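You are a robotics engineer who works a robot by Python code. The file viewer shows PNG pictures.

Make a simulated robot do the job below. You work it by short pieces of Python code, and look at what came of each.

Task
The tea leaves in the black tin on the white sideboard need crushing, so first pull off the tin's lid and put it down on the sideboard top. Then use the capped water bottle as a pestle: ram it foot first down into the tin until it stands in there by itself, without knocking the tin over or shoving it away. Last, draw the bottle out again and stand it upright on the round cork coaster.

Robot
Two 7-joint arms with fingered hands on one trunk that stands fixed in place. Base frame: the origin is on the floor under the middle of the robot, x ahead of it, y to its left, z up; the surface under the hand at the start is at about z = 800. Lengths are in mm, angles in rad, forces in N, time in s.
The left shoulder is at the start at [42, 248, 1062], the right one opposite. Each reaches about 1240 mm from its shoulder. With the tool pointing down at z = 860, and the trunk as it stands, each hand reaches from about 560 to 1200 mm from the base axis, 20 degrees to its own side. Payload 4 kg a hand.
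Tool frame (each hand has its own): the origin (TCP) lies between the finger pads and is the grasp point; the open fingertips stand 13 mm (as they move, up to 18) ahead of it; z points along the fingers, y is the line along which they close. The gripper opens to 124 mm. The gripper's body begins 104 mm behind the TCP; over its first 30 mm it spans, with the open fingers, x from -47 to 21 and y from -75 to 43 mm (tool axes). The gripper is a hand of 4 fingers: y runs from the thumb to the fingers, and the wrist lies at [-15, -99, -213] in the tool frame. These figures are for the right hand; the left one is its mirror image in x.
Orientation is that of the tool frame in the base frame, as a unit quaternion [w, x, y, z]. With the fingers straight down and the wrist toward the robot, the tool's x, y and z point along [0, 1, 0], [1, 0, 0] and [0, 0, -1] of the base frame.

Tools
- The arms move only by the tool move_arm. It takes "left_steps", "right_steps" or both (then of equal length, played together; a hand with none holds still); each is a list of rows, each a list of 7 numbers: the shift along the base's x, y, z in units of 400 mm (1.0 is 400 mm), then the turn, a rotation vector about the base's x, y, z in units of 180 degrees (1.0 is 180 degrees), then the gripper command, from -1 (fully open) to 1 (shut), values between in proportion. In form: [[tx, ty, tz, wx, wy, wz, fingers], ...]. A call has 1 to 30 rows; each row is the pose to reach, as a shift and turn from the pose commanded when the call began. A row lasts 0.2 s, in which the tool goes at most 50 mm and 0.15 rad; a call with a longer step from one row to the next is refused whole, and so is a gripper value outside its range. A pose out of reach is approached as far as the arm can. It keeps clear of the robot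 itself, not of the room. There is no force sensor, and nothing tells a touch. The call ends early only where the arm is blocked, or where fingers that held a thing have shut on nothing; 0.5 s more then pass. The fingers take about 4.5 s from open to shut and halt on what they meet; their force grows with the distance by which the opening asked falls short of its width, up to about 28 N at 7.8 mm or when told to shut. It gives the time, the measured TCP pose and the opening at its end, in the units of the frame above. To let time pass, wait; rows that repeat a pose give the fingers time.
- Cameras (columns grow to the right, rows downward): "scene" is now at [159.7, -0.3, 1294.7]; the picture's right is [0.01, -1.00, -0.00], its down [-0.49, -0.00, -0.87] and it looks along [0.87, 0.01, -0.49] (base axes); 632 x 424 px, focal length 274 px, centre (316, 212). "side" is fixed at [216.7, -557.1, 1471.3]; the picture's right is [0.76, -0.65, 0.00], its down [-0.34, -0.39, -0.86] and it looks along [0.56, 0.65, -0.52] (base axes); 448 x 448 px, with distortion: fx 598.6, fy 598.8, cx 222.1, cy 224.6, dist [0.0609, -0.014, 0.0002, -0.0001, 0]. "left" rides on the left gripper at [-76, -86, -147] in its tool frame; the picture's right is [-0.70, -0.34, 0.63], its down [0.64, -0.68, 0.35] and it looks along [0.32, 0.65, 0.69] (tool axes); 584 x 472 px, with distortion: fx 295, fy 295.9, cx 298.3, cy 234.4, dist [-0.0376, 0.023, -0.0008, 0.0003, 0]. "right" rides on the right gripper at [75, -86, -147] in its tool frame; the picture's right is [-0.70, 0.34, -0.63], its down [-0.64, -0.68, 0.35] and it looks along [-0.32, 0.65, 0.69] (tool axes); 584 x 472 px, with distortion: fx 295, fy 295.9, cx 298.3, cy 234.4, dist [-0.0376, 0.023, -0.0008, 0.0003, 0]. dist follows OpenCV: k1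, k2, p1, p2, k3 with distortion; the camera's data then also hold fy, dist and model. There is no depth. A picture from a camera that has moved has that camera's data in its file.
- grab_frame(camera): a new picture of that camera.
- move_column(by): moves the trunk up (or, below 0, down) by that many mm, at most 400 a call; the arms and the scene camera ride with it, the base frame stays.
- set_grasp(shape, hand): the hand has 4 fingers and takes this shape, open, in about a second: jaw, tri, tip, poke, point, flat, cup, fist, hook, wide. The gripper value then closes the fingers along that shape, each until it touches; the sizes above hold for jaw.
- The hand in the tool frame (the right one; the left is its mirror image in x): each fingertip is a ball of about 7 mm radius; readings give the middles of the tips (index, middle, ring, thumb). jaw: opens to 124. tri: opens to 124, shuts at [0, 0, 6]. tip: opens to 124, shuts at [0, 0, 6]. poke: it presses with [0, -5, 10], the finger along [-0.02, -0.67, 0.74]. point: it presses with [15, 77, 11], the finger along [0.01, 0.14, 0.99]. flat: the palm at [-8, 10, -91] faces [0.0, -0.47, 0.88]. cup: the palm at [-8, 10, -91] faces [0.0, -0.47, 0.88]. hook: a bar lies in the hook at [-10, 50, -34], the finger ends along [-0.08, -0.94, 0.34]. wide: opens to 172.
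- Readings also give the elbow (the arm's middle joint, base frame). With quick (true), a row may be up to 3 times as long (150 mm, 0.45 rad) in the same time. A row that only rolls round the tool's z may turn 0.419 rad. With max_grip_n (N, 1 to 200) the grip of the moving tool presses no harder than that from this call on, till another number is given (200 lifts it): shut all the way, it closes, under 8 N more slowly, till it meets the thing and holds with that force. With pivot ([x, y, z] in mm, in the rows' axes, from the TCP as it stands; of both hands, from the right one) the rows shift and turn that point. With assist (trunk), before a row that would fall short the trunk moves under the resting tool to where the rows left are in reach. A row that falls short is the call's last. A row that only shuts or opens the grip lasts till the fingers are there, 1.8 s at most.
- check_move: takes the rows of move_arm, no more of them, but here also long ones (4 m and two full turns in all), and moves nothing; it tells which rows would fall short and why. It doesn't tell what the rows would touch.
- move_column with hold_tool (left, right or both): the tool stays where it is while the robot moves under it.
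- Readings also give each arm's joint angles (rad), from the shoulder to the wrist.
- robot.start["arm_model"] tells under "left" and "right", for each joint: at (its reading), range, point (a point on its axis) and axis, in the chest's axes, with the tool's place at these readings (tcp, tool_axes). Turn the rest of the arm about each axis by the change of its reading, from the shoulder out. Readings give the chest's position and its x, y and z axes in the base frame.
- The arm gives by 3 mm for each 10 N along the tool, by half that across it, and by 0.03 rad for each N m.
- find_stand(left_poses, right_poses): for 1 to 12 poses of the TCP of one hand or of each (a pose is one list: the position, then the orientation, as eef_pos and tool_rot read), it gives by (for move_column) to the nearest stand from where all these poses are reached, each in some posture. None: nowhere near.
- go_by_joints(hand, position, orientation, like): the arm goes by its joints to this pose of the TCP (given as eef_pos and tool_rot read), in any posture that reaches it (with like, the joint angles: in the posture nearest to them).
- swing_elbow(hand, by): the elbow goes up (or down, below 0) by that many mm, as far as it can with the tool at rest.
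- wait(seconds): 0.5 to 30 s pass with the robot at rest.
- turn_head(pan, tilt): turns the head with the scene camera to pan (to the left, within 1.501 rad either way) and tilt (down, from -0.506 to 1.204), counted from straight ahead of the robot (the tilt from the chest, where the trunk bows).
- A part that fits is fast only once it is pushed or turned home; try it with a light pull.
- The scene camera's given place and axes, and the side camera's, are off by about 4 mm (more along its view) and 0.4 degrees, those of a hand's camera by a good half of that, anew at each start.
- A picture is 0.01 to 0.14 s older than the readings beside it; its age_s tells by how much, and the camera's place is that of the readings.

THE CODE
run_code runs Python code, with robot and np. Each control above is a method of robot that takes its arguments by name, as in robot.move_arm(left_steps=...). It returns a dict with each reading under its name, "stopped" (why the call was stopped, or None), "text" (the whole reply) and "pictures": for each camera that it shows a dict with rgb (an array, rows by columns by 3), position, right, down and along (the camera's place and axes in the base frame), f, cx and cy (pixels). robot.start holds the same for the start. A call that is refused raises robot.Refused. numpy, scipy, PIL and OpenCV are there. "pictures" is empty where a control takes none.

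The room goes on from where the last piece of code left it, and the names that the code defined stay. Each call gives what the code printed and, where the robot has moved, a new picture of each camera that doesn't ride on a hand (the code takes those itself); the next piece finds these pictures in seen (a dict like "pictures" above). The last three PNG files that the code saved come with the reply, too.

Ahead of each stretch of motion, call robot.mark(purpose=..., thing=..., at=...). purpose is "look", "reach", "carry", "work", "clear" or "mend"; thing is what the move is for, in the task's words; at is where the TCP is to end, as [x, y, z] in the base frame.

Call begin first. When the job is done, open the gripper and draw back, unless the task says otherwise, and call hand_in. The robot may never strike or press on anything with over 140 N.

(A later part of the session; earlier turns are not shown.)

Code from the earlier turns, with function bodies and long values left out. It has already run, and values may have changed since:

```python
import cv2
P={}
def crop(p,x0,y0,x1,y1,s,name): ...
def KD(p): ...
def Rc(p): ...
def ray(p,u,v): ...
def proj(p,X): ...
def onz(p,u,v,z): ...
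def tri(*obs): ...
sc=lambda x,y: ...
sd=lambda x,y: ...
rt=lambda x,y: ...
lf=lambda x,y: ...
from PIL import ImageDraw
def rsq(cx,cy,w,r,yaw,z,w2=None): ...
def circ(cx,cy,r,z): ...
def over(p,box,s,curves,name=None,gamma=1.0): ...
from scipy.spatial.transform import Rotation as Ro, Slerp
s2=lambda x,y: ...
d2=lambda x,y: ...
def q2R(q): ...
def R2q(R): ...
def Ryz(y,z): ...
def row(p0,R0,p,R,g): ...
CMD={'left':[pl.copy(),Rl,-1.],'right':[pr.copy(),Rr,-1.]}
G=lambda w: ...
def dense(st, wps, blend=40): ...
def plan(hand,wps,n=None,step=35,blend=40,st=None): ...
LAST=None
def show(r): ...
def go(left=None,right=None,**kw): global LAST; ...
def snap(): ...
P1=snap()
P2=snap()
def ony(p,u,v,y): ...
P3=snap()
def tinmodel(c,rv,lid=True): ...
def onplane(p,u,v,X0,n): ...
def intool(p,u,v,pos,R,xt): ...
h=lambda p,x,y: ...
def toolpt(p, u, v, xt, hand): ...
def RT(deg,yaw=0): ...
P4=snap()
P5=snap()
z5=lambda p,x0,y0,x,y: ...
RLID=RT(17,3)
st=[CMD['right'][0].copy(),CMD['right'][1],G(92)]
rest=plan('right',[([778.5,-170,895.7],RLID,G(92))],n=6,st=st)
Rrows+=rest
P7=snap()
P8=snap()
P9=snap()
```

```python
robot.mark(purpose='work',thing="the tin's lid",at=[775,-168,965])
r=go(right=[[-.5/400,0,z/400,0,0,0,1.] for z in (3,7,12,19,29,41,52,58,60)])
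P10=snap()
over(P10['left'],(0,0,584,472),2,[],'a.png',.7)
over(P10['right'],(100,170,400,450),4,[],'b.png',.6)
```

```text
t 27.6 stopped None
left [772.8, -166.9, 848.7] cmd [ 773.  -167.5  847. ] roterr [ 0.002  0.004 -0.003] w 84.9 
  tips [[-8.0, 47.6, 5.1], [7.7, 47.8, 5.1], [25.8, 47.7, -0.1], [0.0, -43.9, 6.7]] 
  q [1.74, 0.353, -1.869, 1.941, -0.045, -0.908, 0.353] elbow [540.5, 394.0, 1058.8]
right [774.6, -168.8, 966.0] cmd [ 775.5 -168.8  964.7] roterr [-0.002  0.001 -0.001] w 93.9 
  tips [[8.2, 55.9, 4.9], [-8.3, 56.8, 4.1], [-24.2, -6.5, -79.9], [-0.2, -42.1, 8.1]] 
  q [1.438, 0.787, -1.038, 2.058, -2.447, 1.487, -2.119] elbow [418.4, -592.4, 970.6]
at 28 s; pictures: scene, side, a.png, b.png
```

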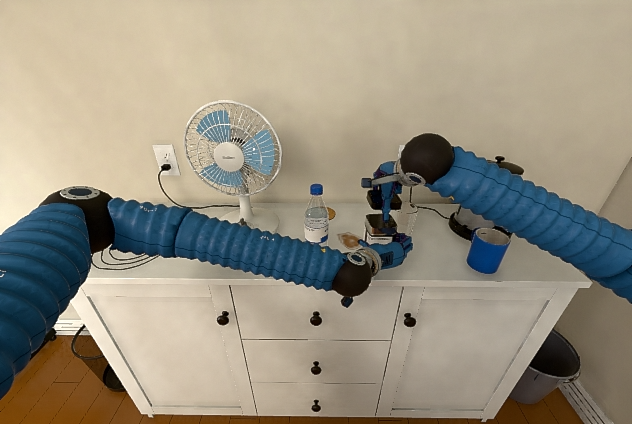

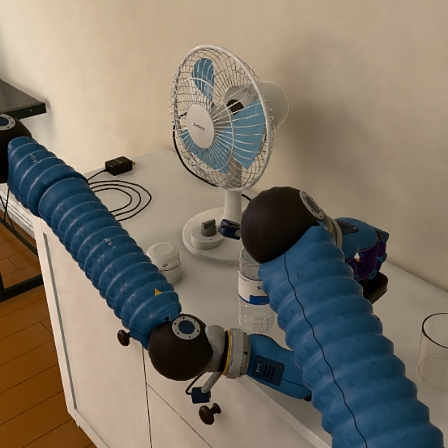

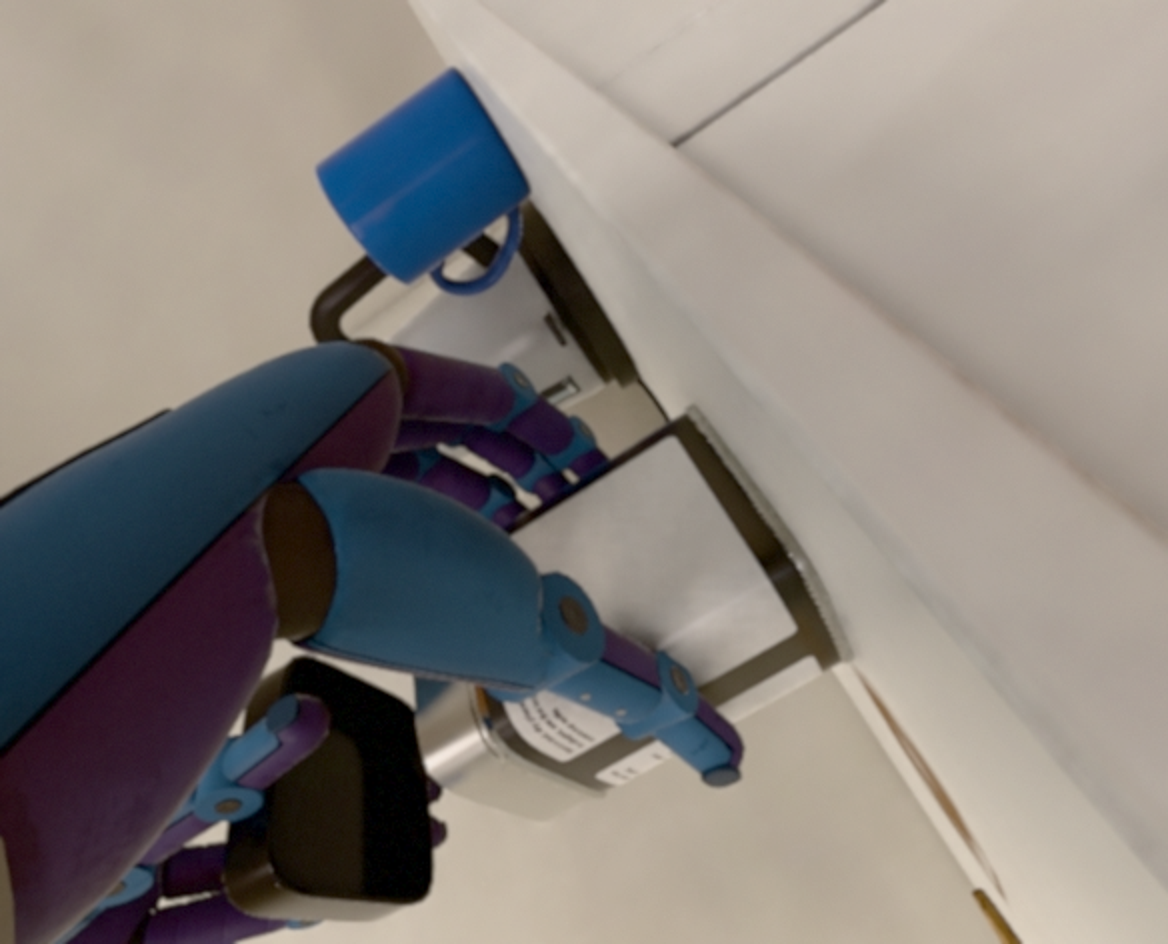

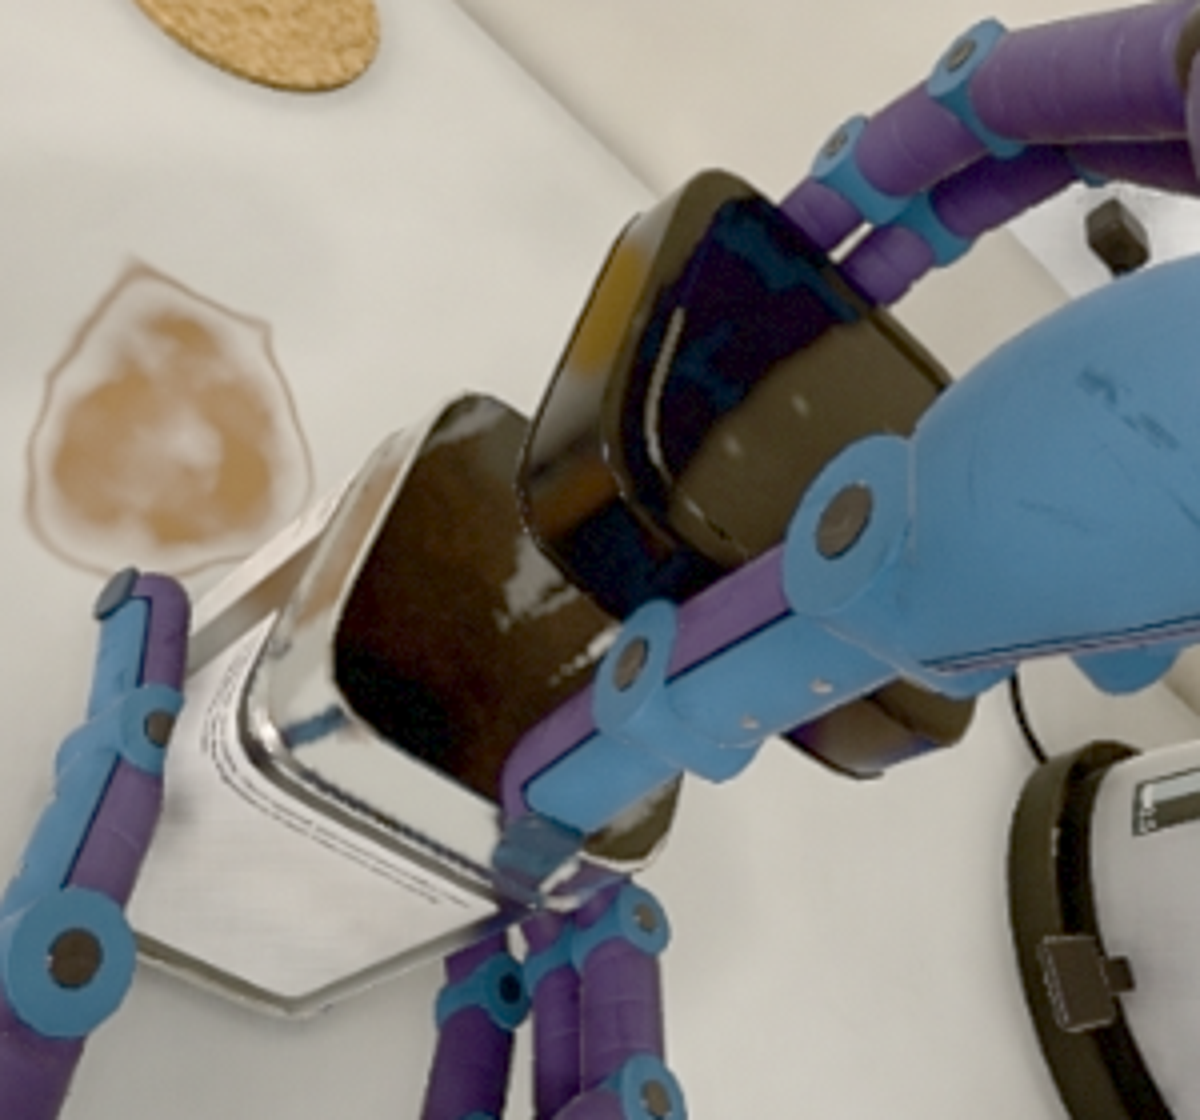

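```python
robot.mark(purpose='carry',thing="the tin's lid",at=[752,-324,817])
Rrows=plan('right',[([755,-324,962],RT(5,0),1.),([752,-325,818],RT(-1.5,0),1.)],n=15,blend=55)
print(robot.check_move(right_steps=Rrows)['text'])
r=go(right=Rrows)
P11=snap()
over(P11['left'],(150,0,400,250),4,[rsq(760,-324,76,15,0,803)],'a.png',.7)
over(P11['right'],(0,0,584,472),2,[rsq(783,-169,73,14,0.05,912)],'b.png',.7)
```

```text
every row is in reach
right fingertips at the last pose, as now bent (base frame): [[807.0, -316.0, 812.0], [808.0, -333.0, 812.0], [747.0, -348.0, 899.0], [709.0, -324.0, 811.0]]
t 31.1 stopped None
left [772.6, -166.9, 848.6] cmd [ 773.  -167.5  847. ] roterr [-0.     0.004 -0.003] w 85.0 
  tips [[-8.2, 48.3, 4.8], [7.7, 47.8, 5.1], [25.8, 47.7, -0.1], [-0.3, -42.4, 8.0]] 
  q [1.738, 0.354, -1.868, 1.941, -0.047, -0.908, 0.353] elbow [543.8, 394.3, 1058.4]
right [750.5, -323.1, 818.6] cmd [ 752. -325.  818.] roterr [-0.004 -0.002  0.   ] w 93.9 
  tips [[8.2, 55.9, 4.9], [-8.3, 56.8, 4.1], [-24.2, -6.5, -79.9], [-0.2, -42.1, 8.1]] 
  q [1.274, 1.014, -1.049, 1.967, -2.22, 1.37, -2.274] elbow [322.0, -671.8, 947.2]
at 31 s; pictures: scene, side, a.png, b.png
```

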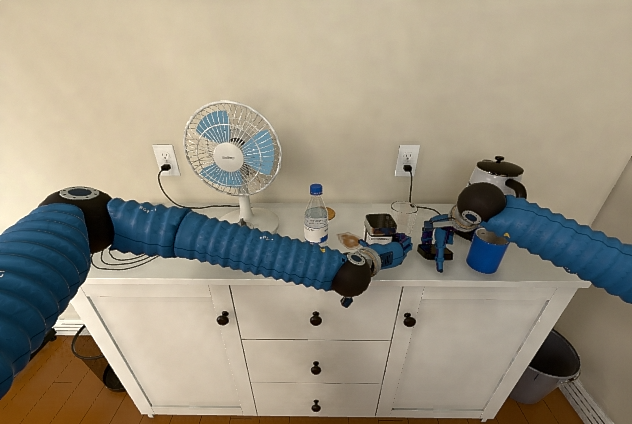

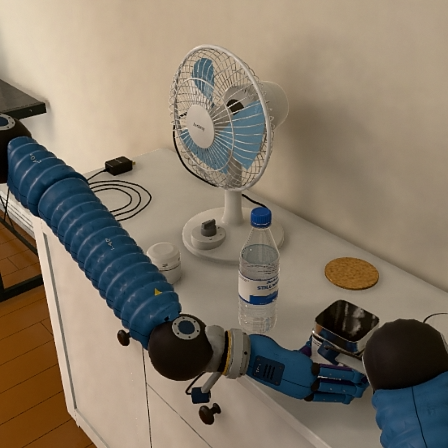

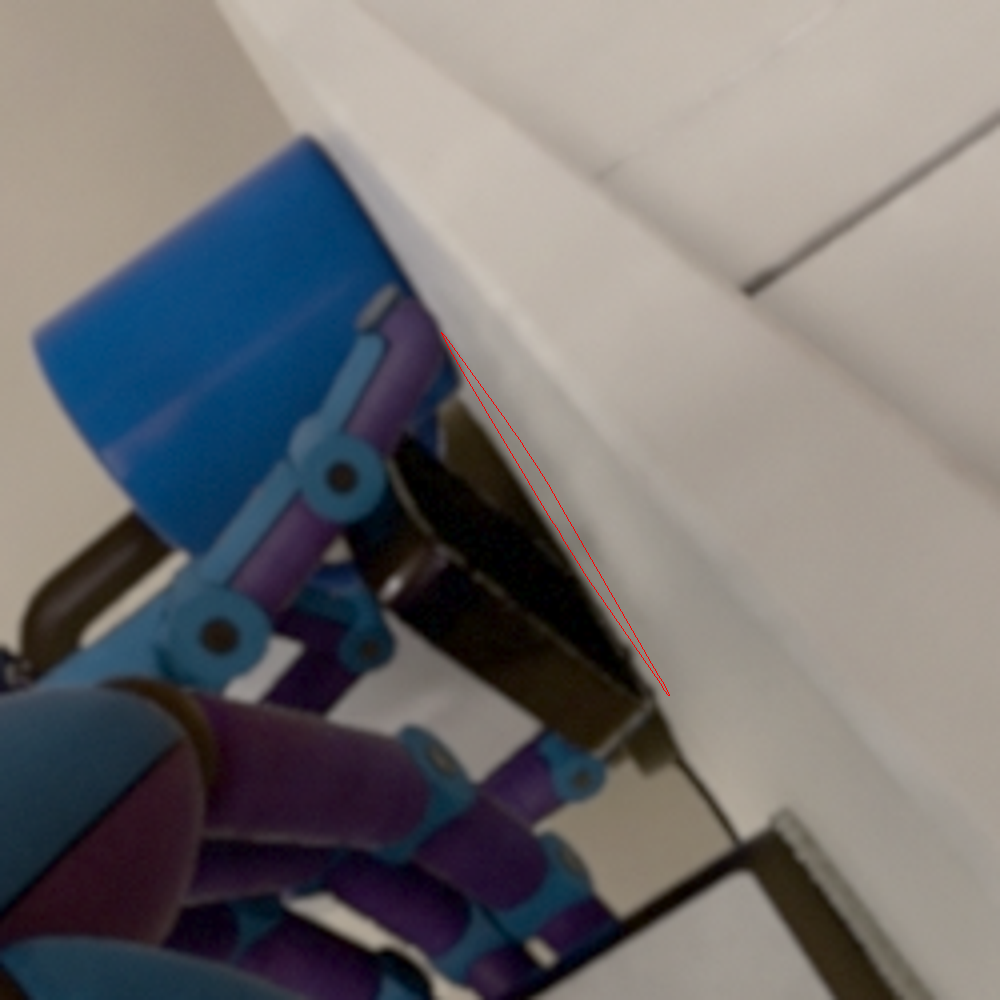

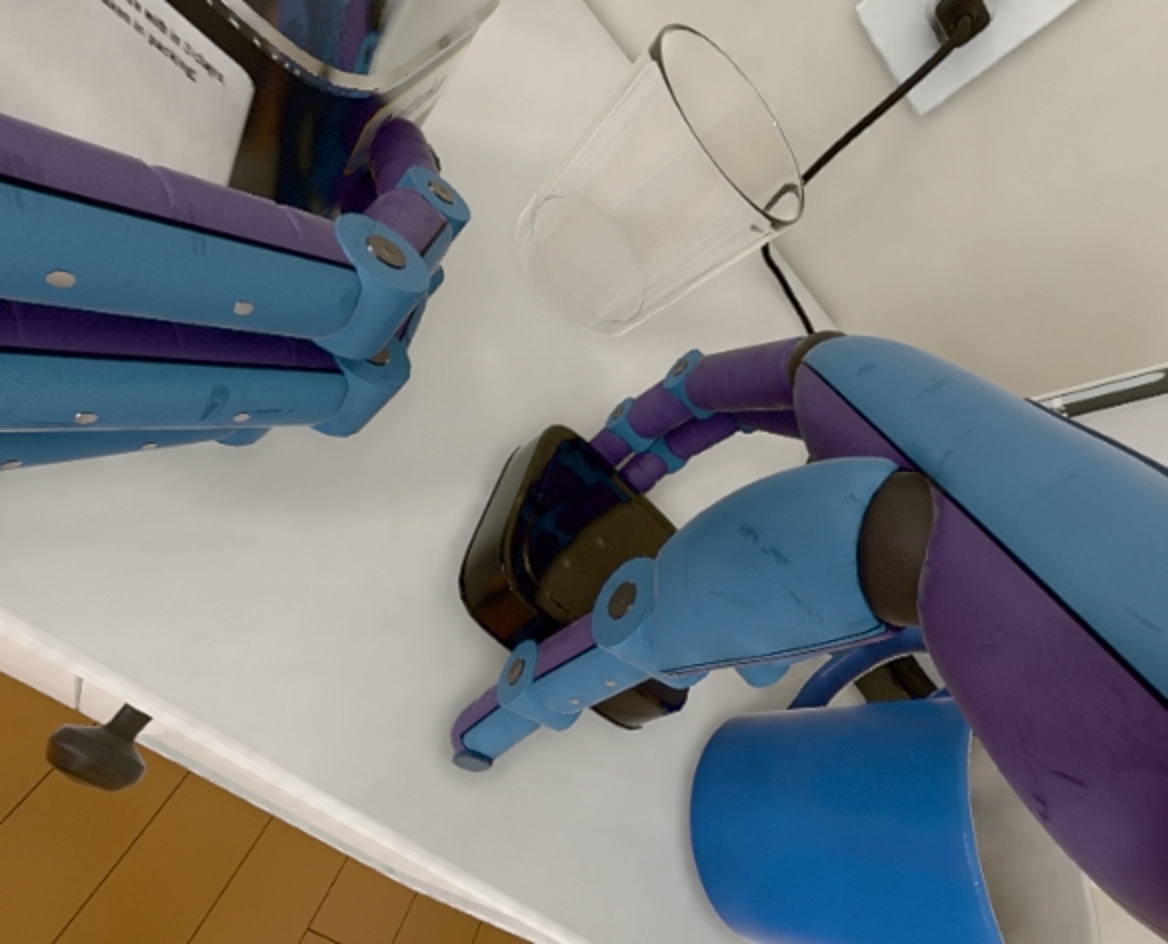

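```python
robot.mark(purpose='carry',thing="the tin's lid",at=[752,-324,816])
r=go(right=[[0,0,-2.8/400,0,0,0,1.]])
robot.mark(purpose='clear',thing="the tin's lid",at=[752,-324,816])
r=go(right=[[0,0,0,0,0,0,G(108)]])
P12=snap()
over(P12['left'],(150,0,400,250),4,[],'a.png',.7)
over(P12['right'],(0,0,584,472),2,[],'b.png',.7)
over(P12['side'],(290,270,400,380),9,[rsq(783,-169,73,14,0.05,912)],'c.png',.6)
```

```text
t 31.7 stopped None
left [772.6, -167.0, 848.6] cmd [ 773.  -167.5  847. ] roterr [-0.     0.005 -0.003] w 85.0 
  tips [[-8.2, 48.3, 4.8], [7.7, 47.8, 5.1], [25.8, 47.7, -0.1], [-0.3, -42.4, 8.0]] 
  q [1.738, 0.354, -1.868, 1.941, -0.047, -0.908, 0.353] elbow [543.8, 394.3, 1058.4]
right [752.0, -323.7, 815.8] cmd [ 752.  -325.   815.2] roterr [-0.004 -0.002  0.   ] w 93.9 
  tips [[8.2, 55.9, 4.9], [-8.3, 56.8, 4.1], [-24.2, -6.5, -79.9], [-0.2, -42.1, 8.1]] 
  q [1.271, 1.014, -1.051, 1.967, -2.224, 1.367, -2.274] elbow [317.6, -672.6, 945.7]
t 33.6 stopped None
left [772.6, -167.0, 848.5] cmd [ 773.  -167.5  847. ] roterr [-0.     0.004 -0.003] w 85.0 
  tips [[-8.2, 48.3, 4.8], [7.7, 47.8, 5.1], [25.8, 47.7, -0.1], [1.5, -41.8, 7.9]] 
  q [1.738, 0.354, -1.868, 1.941, -0.047, -0.908, 0.353] elbow [543.8, 394.3, 1058.4]
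right [752.0, -323.7, 815.9] cmd [ 752.  -325.   815.2] roterr [-0.004 -0.002  0.   ] w 109.8 
  tips [[8.5, 60.7, 4.7], [-9.2, 61.7, 5.2], [-24.4, -10.7, -67.1], [-0.1, -62.0, 3.9]] 
  q [1.271, 1.014, -1.051, 1.967, -2.222, 1.367, -2.274] elbow [317.6, -672.6, 945.7]
at 34 s; pictures: scene, side, a.png, b.png, c.png
```

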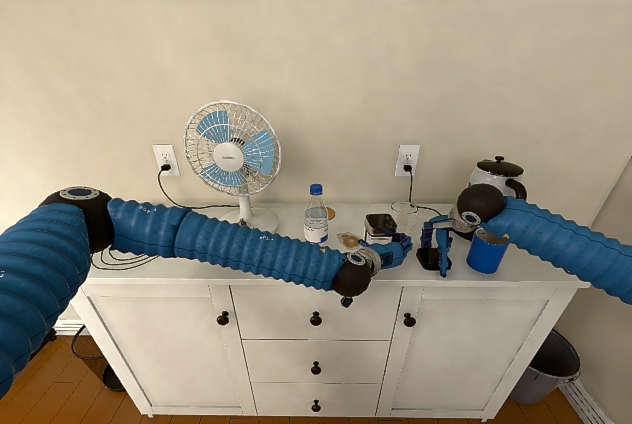

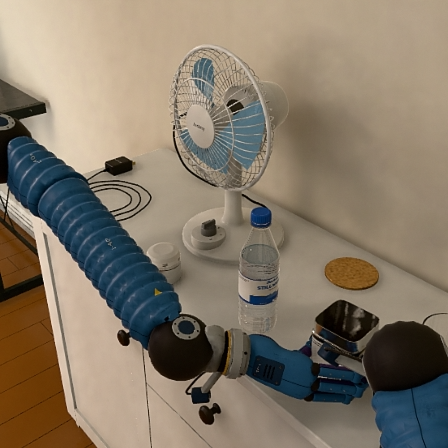

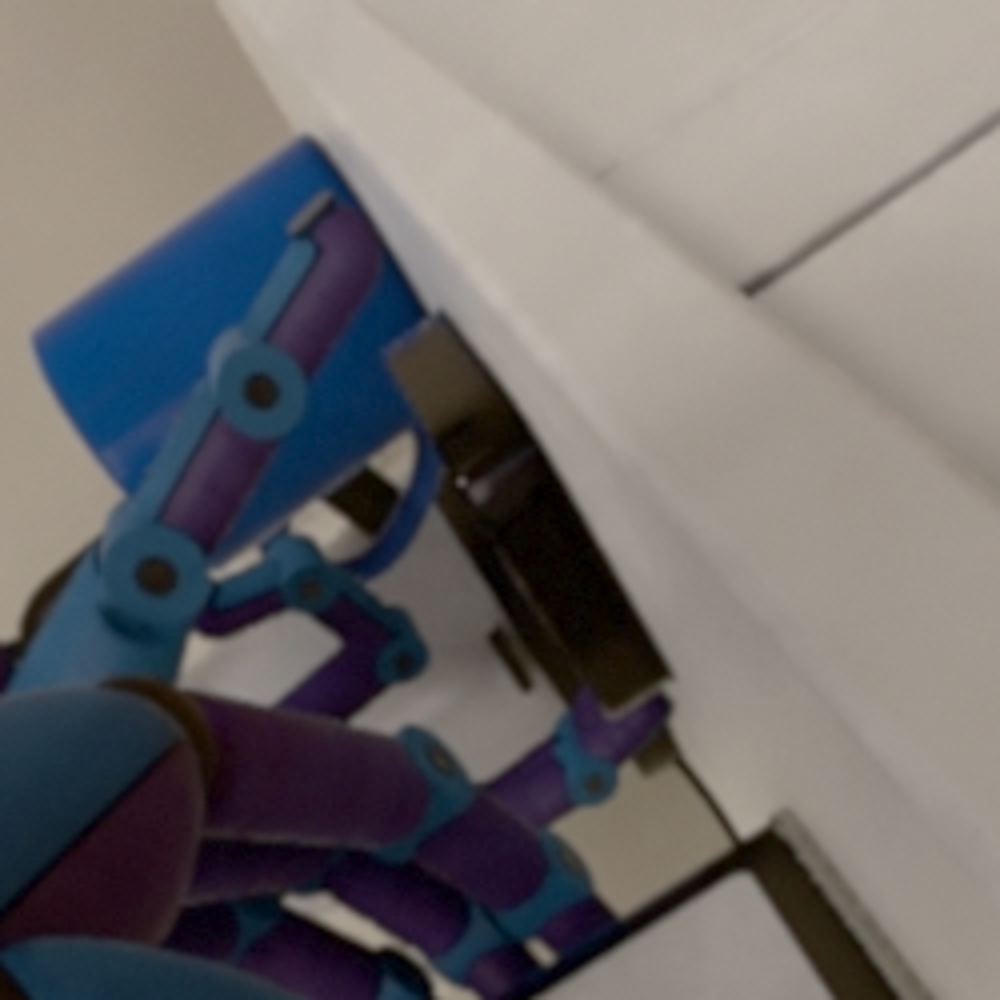

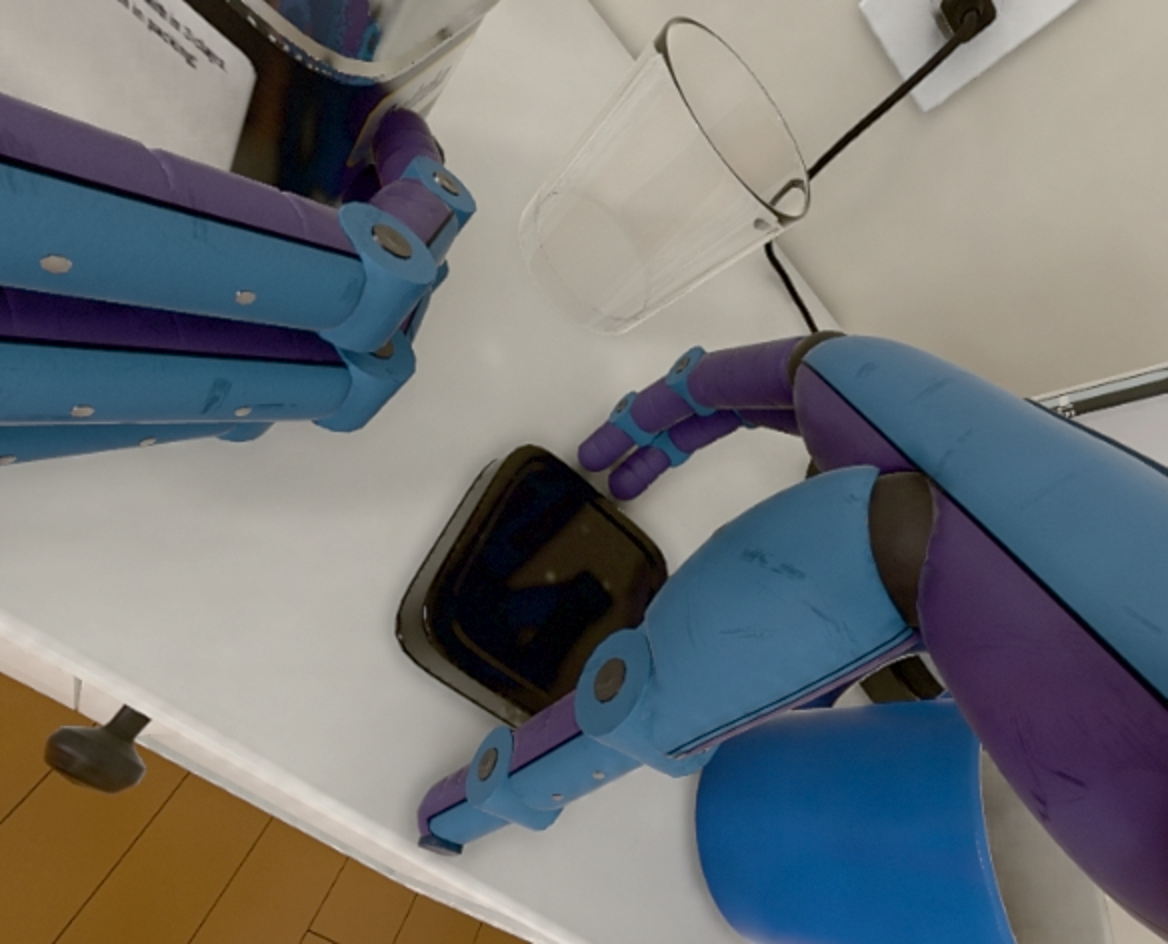

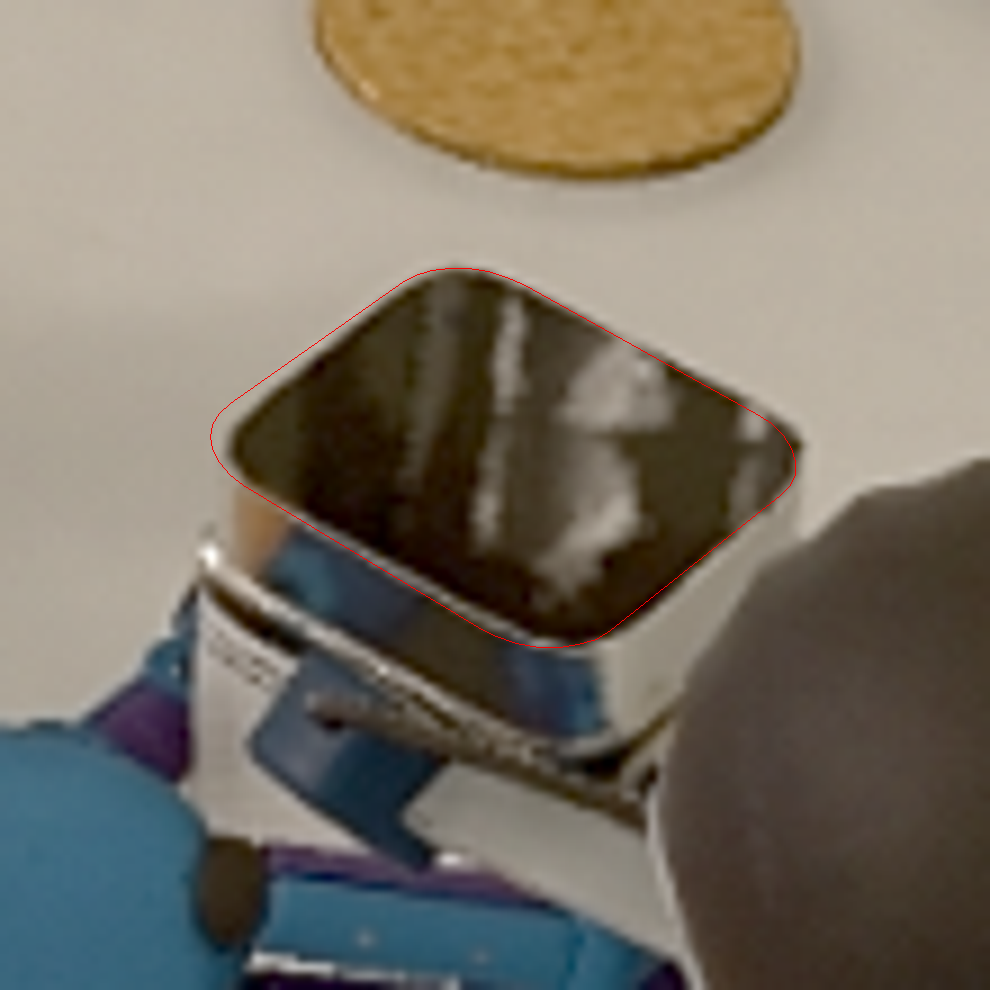

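```python
RB=RT(14,30)
robot.mark(purpose='reach',thing="water bottle",at=[776,0,1008])
Rrows=plan('right',[([752,-324,985],RT(4,5),G(100)),([772,-70,1078],RT(13,27),G(68)),([776,-0.5,1062],RB,G(62))],n=18,blend=[70,40])
for q in Rrows[:3]: q[6]=G(108)
print((np.array(Rrows)[:,:3]*400+CMD['right'][0]).round())
print(robot.check_move(right_steps=Rrows)['text'])
r=go(right=Rrows)
P13=snap()
bx,by=776,0.5
cvb=[circ(bx,by,32,804),circ(bx,by,32,935),circ(bx,by,15,1018),circ(bx,by,15,1000),rsq(784,-169,72,14,0.05,912)]
over(P13['right'],(0,0,584,472),2,cvb,'a.png',.7)
```

```text
[[ 752. -325.  825.]
 [ 752. -325.  846.]
 [ 752. -325.  877.]
 [ 752. -324.  908.]
 [ 752. -322.  939.]
 [ 753. -312.  967.]
 [ 755. -292.  991.]
 [ 757. -265. 1006.]
 [ 759. -236. 1017.]
 [ 761. -207. 1028.]
 [ 763. -179. 1038.]
 [ 766. -150. 1049.]
 [ 768. -121. 1059.]
 [ 770.  -92. 1069.]
 [ 772.  -61. 1073.]
 [ 774.  -31. 1069.]
 [ 775.  -11. 1064.]
 [ 776.   -0. 1062.]]
every row is in reach
right fingertips at the last pose, as now bent (base frame): [[823.0, 37.0, 1072.0], [833.0, 23.0, 1073.0], [764.0, -34.0, 1125.0], [724.0, -29.0, 1043.0]]
t 37.6 stopped None
left [772.6, -166.7, 848.5] cmd [ 773.  -167.5  847. ] roterr [-0.     0.004 -0.003] w 85.4 
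  tips [[-8.7, 47.0, 3.7], [9.0, 48.4, 4.8], [26.3, 49.0, -0.1], [1.5, -41.8, 7.9]] 
  q [1.738, 0.351, -1.868, 1.941, -0.047, -0.909, 0.351] elbow [542.6, 395.7, 1058.6]
right [776.2, 1.6, 1063.0] cmd [ 7.760e+02 -5.000e-01  1.062e+03] roterr [-0.002 -0.001  0.001] w 62.2 
  tips [[9.4, 38.1, 4.7], [-9.0, 38.7, 4.7], [-24.4, -10.7, -67.1], [0.8, -38.9, 6.3]] 
  q [1.593, 0.527, -1.018, 1.868, -2.142, 1.389, -2.457] elbow [505.5, -483.3, 1020.2]
at 38 s; pictures: scene, side, a.png
```

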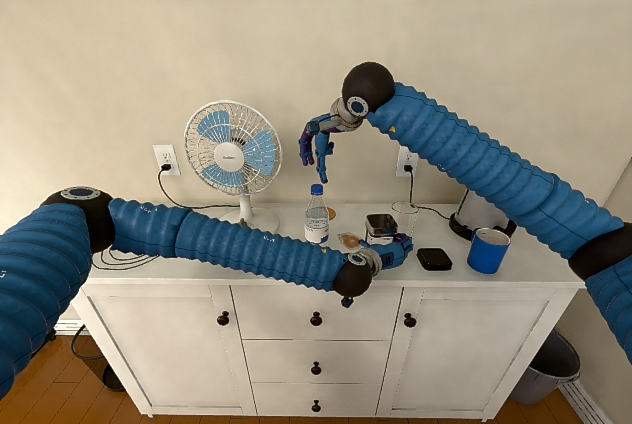

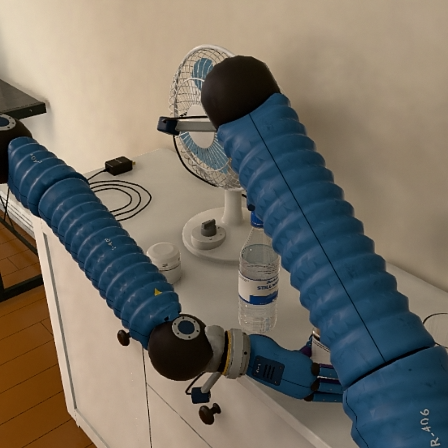

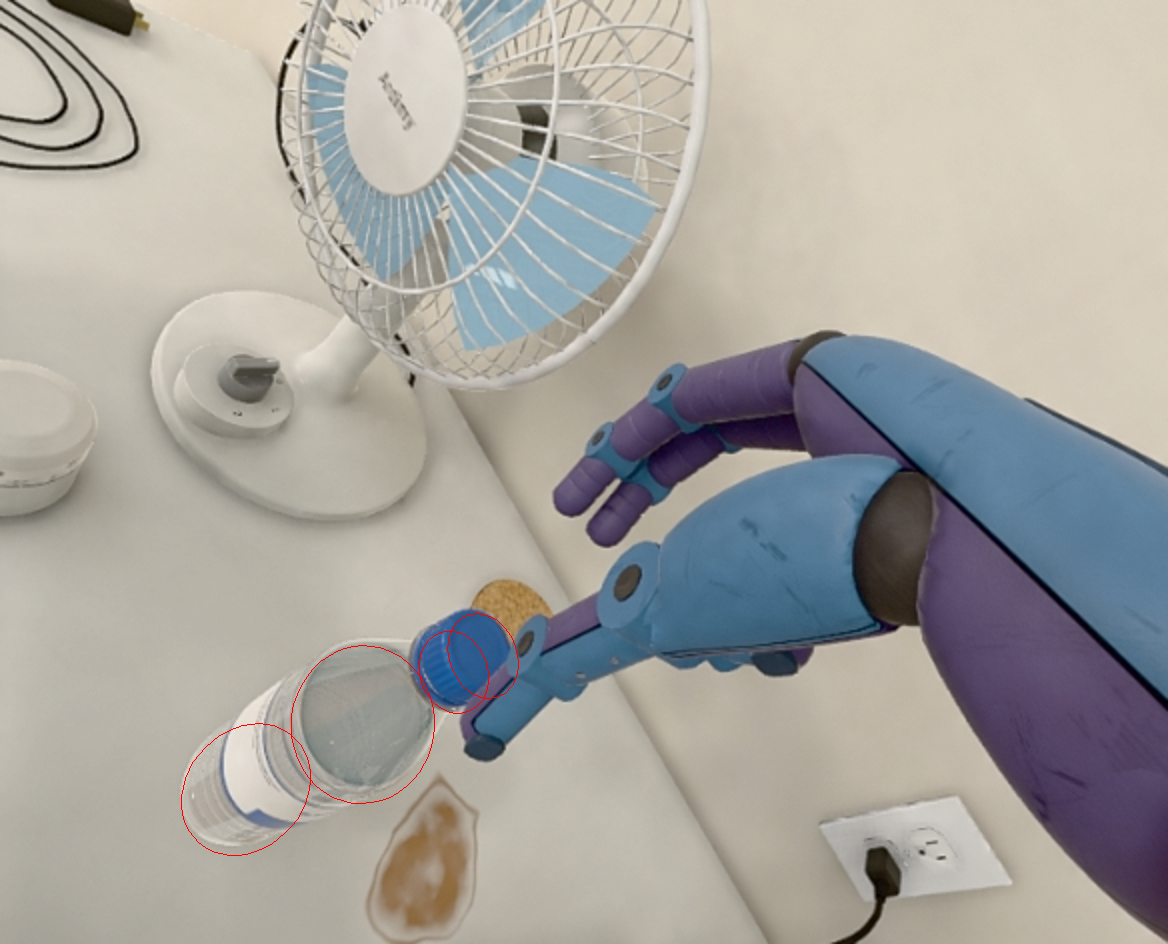

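```python
from scipy.optimize import least_squares
from scipy.spatial import ConvexHull
from scipy import ndimage as ndi
def adj(p,o):
    q=dict(p);M=Rc(p);u,_,vt=np.linalg.svd(M);M=u@vt
    q['position']=np.array(p['position'],float)+M.T@o[:3]
    M2=(M.T@Ro.from_rotvec(o[3:6]).as_matrix()).T
    q['right'],q['down'],q['along']=M2;return q
def hulld(uv,pts):
    H=ConvexHull(uv);return (pts@H.equations[:,:2].T+H.equations[:,2]).max(1)
def contour(p,X,kind,m=12):
    uv=proj(p,X);x0,y0=np.maximum(uv.min(0)-m,0).astype(int);x1,y1=(uv.max(0)+m).astype(int)
    im=p['rgb'][y0:y1,x0:x1].astype(np.float32)
    if im.size==0:return None
    im=cv2.resize(im,None,fx=4,fy=4,interpolation=cv2.INTER_CUBIC)
    f=im[...,0]-im[...,2] if kind=='cork' else im[...,2]-im[...,0]
    c=((uv.mean(0)-[x0,y0]+.5)*4).astype(int);c=np.clip(c,8,[f.shape[1]-8,f.shape[0]-8])
    hi=np.median(f[c[1]-6:c[1]+6,c[0]-6:c[0]+6]);lo=np.percentile(f,25)
    mk=ndi.binary_fill_holes(f>(hi+lo)/2);lab,_=ndi.label(mk);mk=lab==lab[c[1],c[0]]
    cs,_=cv2.findContours(mk.astype(np.uint8),cv2.RETR_EXTERNAL,cv2.CHAIN_APPROX_NONE)
    k=max(cs,key=len)[:,0].astype(float);k=k[(k[:,0]>4)&(k[:,1]>4)&(k[:,0]<f.shape[1]-5)&(k[:,1]<f.shape[0]-5)]
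    k=k[np.linspace(0,len(k)-1,40).astype(int)]
    return (k+.5)/4-.5+[x0,y0]
cyl=lambda x,y,r,z0,z1:np.r_[circ(x,y,r,z0),circ(x,y,r,z1)]
capm=lambda x,y,r,z0,z1:np.r_[circ(x,y,r,z0),circ(x,y,r,z1-2),circ(x,y,r-2,z1)]
OB=[]
for PP,c in [(P,'side'),(P,'left'),(P,'right'),(P1,'right'),(P2,'right'),(P3,'right'),(P4,'right'),(P5,'right'),(P7,'right')]:
    OB.append((c,PP[c],'cork',contour(PP[c],cyl(1001,-17,49,804,810),'cork')))
for PP,c in [(P,'side'),(P,'left'),(P,'scene'),(P1,'right'),(P13,'right')]:
    k=contour(PP[c],cyl(776,1,15,1000,1018),'cap',m=25 if PP is P1 else 7)
    if PP is P13:k=k[(k[:,0]*2-505)+(k[:,1]*2-640)*.6<-3]; k=k[k[:,0]<236]
    OB.append((c,PP[c],'cap',k))
ST=[(P1,(321,415),(384,446)),(P2,(360,352),(433,389)),(P3,(344,377),(413,410)),(P4,(238,488),(314,519)),(P5,(339,372),(412,409)),(P13,(440,775),(477,812)),(P,(15,236),(80,267))]
ci={'scene':0,'side':1,'left':2,'right':3}
sg=np.array([[3,3,5,.005,.005,.005]]*2+[[1.6,1.6,3,.003,.003,.003]]*2)
def res(v):
    o=v[:24].reshape(4,6);cx,cy,cr,zt,th,bx,by,br,b0,b1,ax,ay,sx,sy=v[24:]
    r=[(o/sg).ravel(),[(zt-802)/1.5,(th-6)/1.5,(b1-b0-19)/2]]
    for c,p,kind,k in OB:
        q=adj(p,o[ci[c]]);X=cyl(cx,cy,cr,zt,zt+th) if kind=='cork' else capm(bx,by,br,b0,b1)
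        r.append(hulld(proj(q,X),k)/(6 if (kind=='cap' and c=='right') else 2.5))
    for PP,a,b in ST:
        q=adj(PP['right'],o[3]);r.append((proj(q,[[ax,ay,zt],[sx,sy,zt]])-(np.array([a,b])/2-.5)).ravel()/1.2)
    return np.concatenate(r)
v0=np.r_[np.zeros(24),1001,-17,49,803,6,776,1,15,1000,1018,870,-60,870,-100]
sol=least_squares(res,v0,x_scale=np.r_[sg.ravel(),np.ones(14)],loss='soft_l1');v=sol.x
np.set_printoptions(suppress=True,precision=4)
OFF={c:v[:24].reshape(4,6)[i] for c,i in ci.items()};print(OFF,v[24:].round(1),sol.cost)
AP=lambda PP,c:adj(PP[c],OFF[c])
bx,by,br,b0,b1=v[29:34]
cvb=[circ(bx,by,32,808),circ(bx,by,32,935),circ(bx,by,br,b1),circ(bx,by,br,b0)]
over(AP(P13,'right'),(80,220,340,440),4.5,cvb,'a.png',.7)
over(AP(P1,'right'),(0,0,150,280),4,cvb,'b.png',1)
for nm,pp,L in [('90',P5,[(612,645),(497,727)]),('39',P3,[(641,557),(554,588)]),('62',P13,[(627,582),(525,645)])]:
    print(nm,toolpt(pp['right'],*L[0],16.5,'right'),toolpt(pp['right'],*L[1],12.4,'right'))
```

```text
{'scene': array([ 1.7634,  0.8472, -0.7124, -0.0014,  0.0035,  0.0002]), 'side': array([ 1.1185,  0.5933,  0.6573, -0.0009,  0.0005,  0.0013]), 'left': array([-0.3146, -0.1792, -0.2817, -0.0009, -0.0001,  0.    ]), 'right': array([ 0.9257,  4.1047, -2.865 ,  0.0011,  0.0019, -0.0027])} [1005.7  -15.8   49.1  802.2    4.3  776.2    0.1   14.8  999.2 1017.6
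  878.3  -65.9  890.9 -103.6] 24.2618966356907
90 [ 16.5 -35.7 -56.6] [ 12.4 -48.5 -18.3]
39 [ 16.5 -13.4 -55.4] [ 12.4  -8.4 -14.3]
62 [ 16.5 -19.7 -53.7] [ 12.4 -26.2 -13.2]
at 38 s; pictures: a.png, b.png
```

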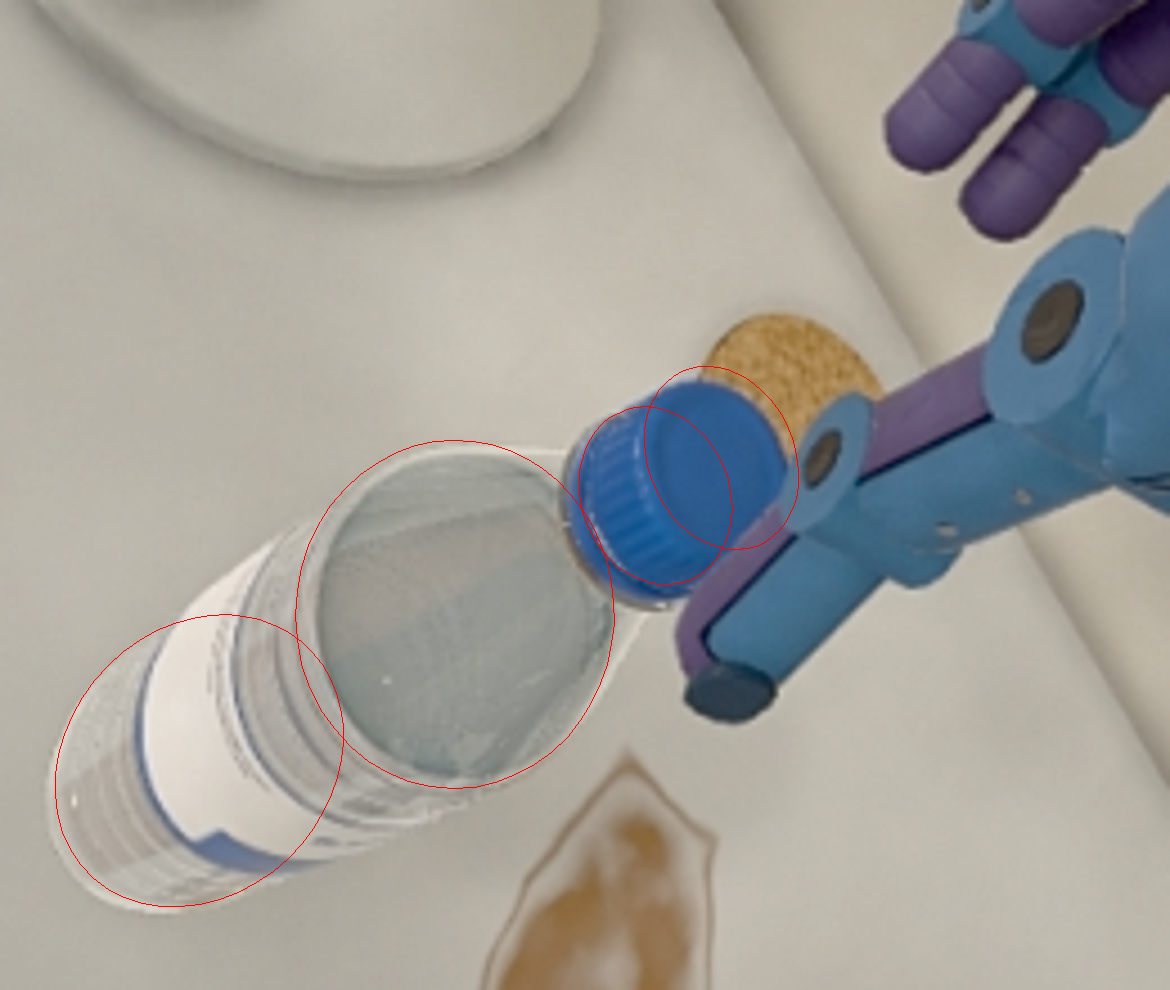

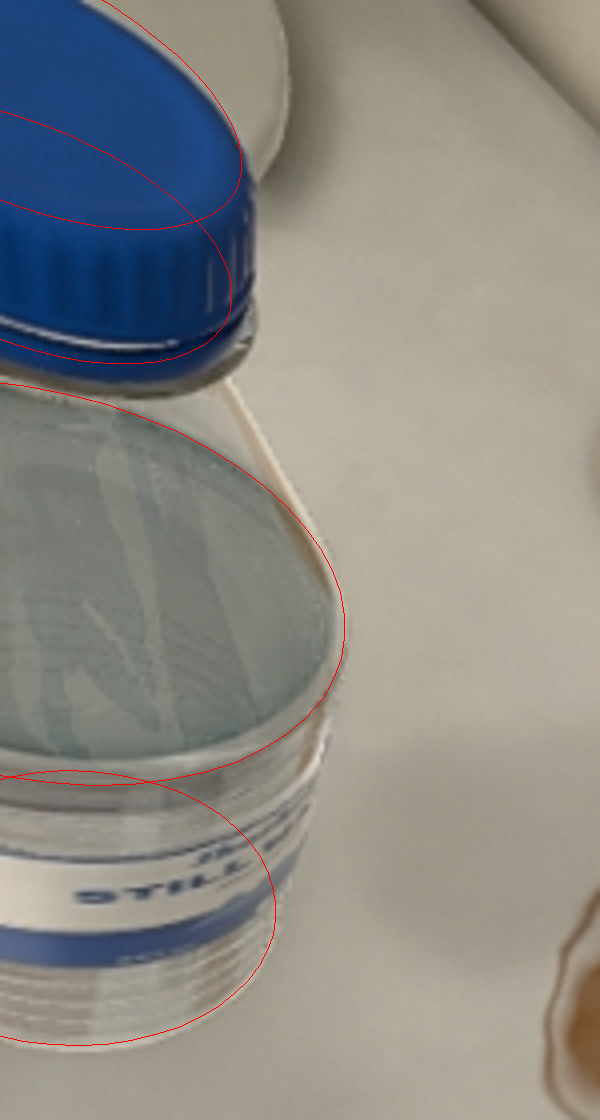

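```python
R13=q2R(LAST['right_tool_rot']);p13=np.array(LAST['right_eef_pos'])
tipsW=R13.apply([[8.7,38.5,4.9],[-8.7,38.5,4.9]])+p13
tipuv=np.array([[926,130],[1004,200]])/4.5+[80,220]-.5
print('raw',proj(P13['right'],tipsW)-tipuv,'adj',proj(AP(P13,'right'),tipsW)-tipuv)
def res2(v):
    o=v[:24].reshape(4,6);cx,cy,cr,zt,th,bx,by,br,b0,b1,ax,ay,sx,sy=v[24:]
    r=[(o/sg).ravel(),[(zt-801)/1.,(th-6)/1.5,(b1-b0-19)/2]]
    for c,p,kind,k in OB:
        q=adj(p,o[ci[c]]);X=cyl(cx,cy,cr,zt,zt+th) if kind=='cork' else capm(bx,by,br,b0,b1)
        d=hulld(proj(q,X),k)
        if not(kind=='cap' and c=='right'): d=d-d.mean()*.8
        r.append(d/(6 if p is P1['right'] and kind=='cap' else 3))
    for PP,a,b in ST:
        q=adj(PP['right'],o[3]);r.append((proj(q,[[ax,ay,zt],[sx,sy,zt]])-(np.array([a,b])/2-.5)).ravel()/1.2)
    r.append((proj(adj(P13['right'],o[3]),tipsW)-tipuv).ravel()/.8)
    return np.concatenate(r)
sol=least_squares(res2,v0,x_scale=np.r_[sg.ravel(),np.ones(14)],loss='soft_l1',diff_step=None);v=sol.x
OFF={c:v[:24].reshape(4,6)[i] for c,i in ci.items()};print(OFF,v[24:].round(1),sol.cost)
bx,by,br,b0,b1=v[29:34]
cvb=[circ(bx,by,32,808),circ(bx,by,32,935),circ(bx,by,br,b1),circ(bx,by,br,b0)]
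im=over(AP(P13,'right'),(80,220,340,440),4.5,cvb,None,.7);d=ImageDraw.Draw(im)
for q in (OB[-1][3]+.5-[80,220])*4.5:d.ellipse([q[0]-2,q[1]-2,q[0]+2,q[1]+2],fill=(0,255,0))
im.save('a.png')
im=over(AP(P1,'right'),(0,0,150,280),4,cvb,None,1);d=ImageDraw.Draw(im)
for q in (OB[-2][3]+.5)*4:d.ellipse([q[0]-2,q[1]-2,q[0]+2,q[1]+2],fill=(0,255,0))
im.save('b.png')
over(AP(P,'side'),(220,190,400,350),6,cvb+[circ(v[24],v[25],v[26],v[27]+v[28])],'c.png',.7)
```

```text
raw [[6.0363 1.7971]
 [5.5603 1.3077]] adj [[ 4.2743 -3.8509]
 [ 3.5699 -4.3393]]
{'scene': array([ 1.7568, -0.1634, -0.0952,  0.0003,  0.0035,  0.0002]), 'side': array([ 1.2653, -0.1538,  0.0252,  0.0005,  0.0026,  0.0005]), 'left': array([-1.4123, -1.3822,  0.1261,  0.0007, -0.0017, -0.0015]), 'right': array([ 3.3017,  1.5872, -1.6562,  0.0018,  0.0029, -0.0039])} [1010.3  -16.1   49.6  802.5    5.4  779.     0.1   15.4 1000.5 1019.1
  882.8  -66.2  895.6 -104.1] 25.75465954741548
at 38 s; pictures: a.png, b.png, c.png
```

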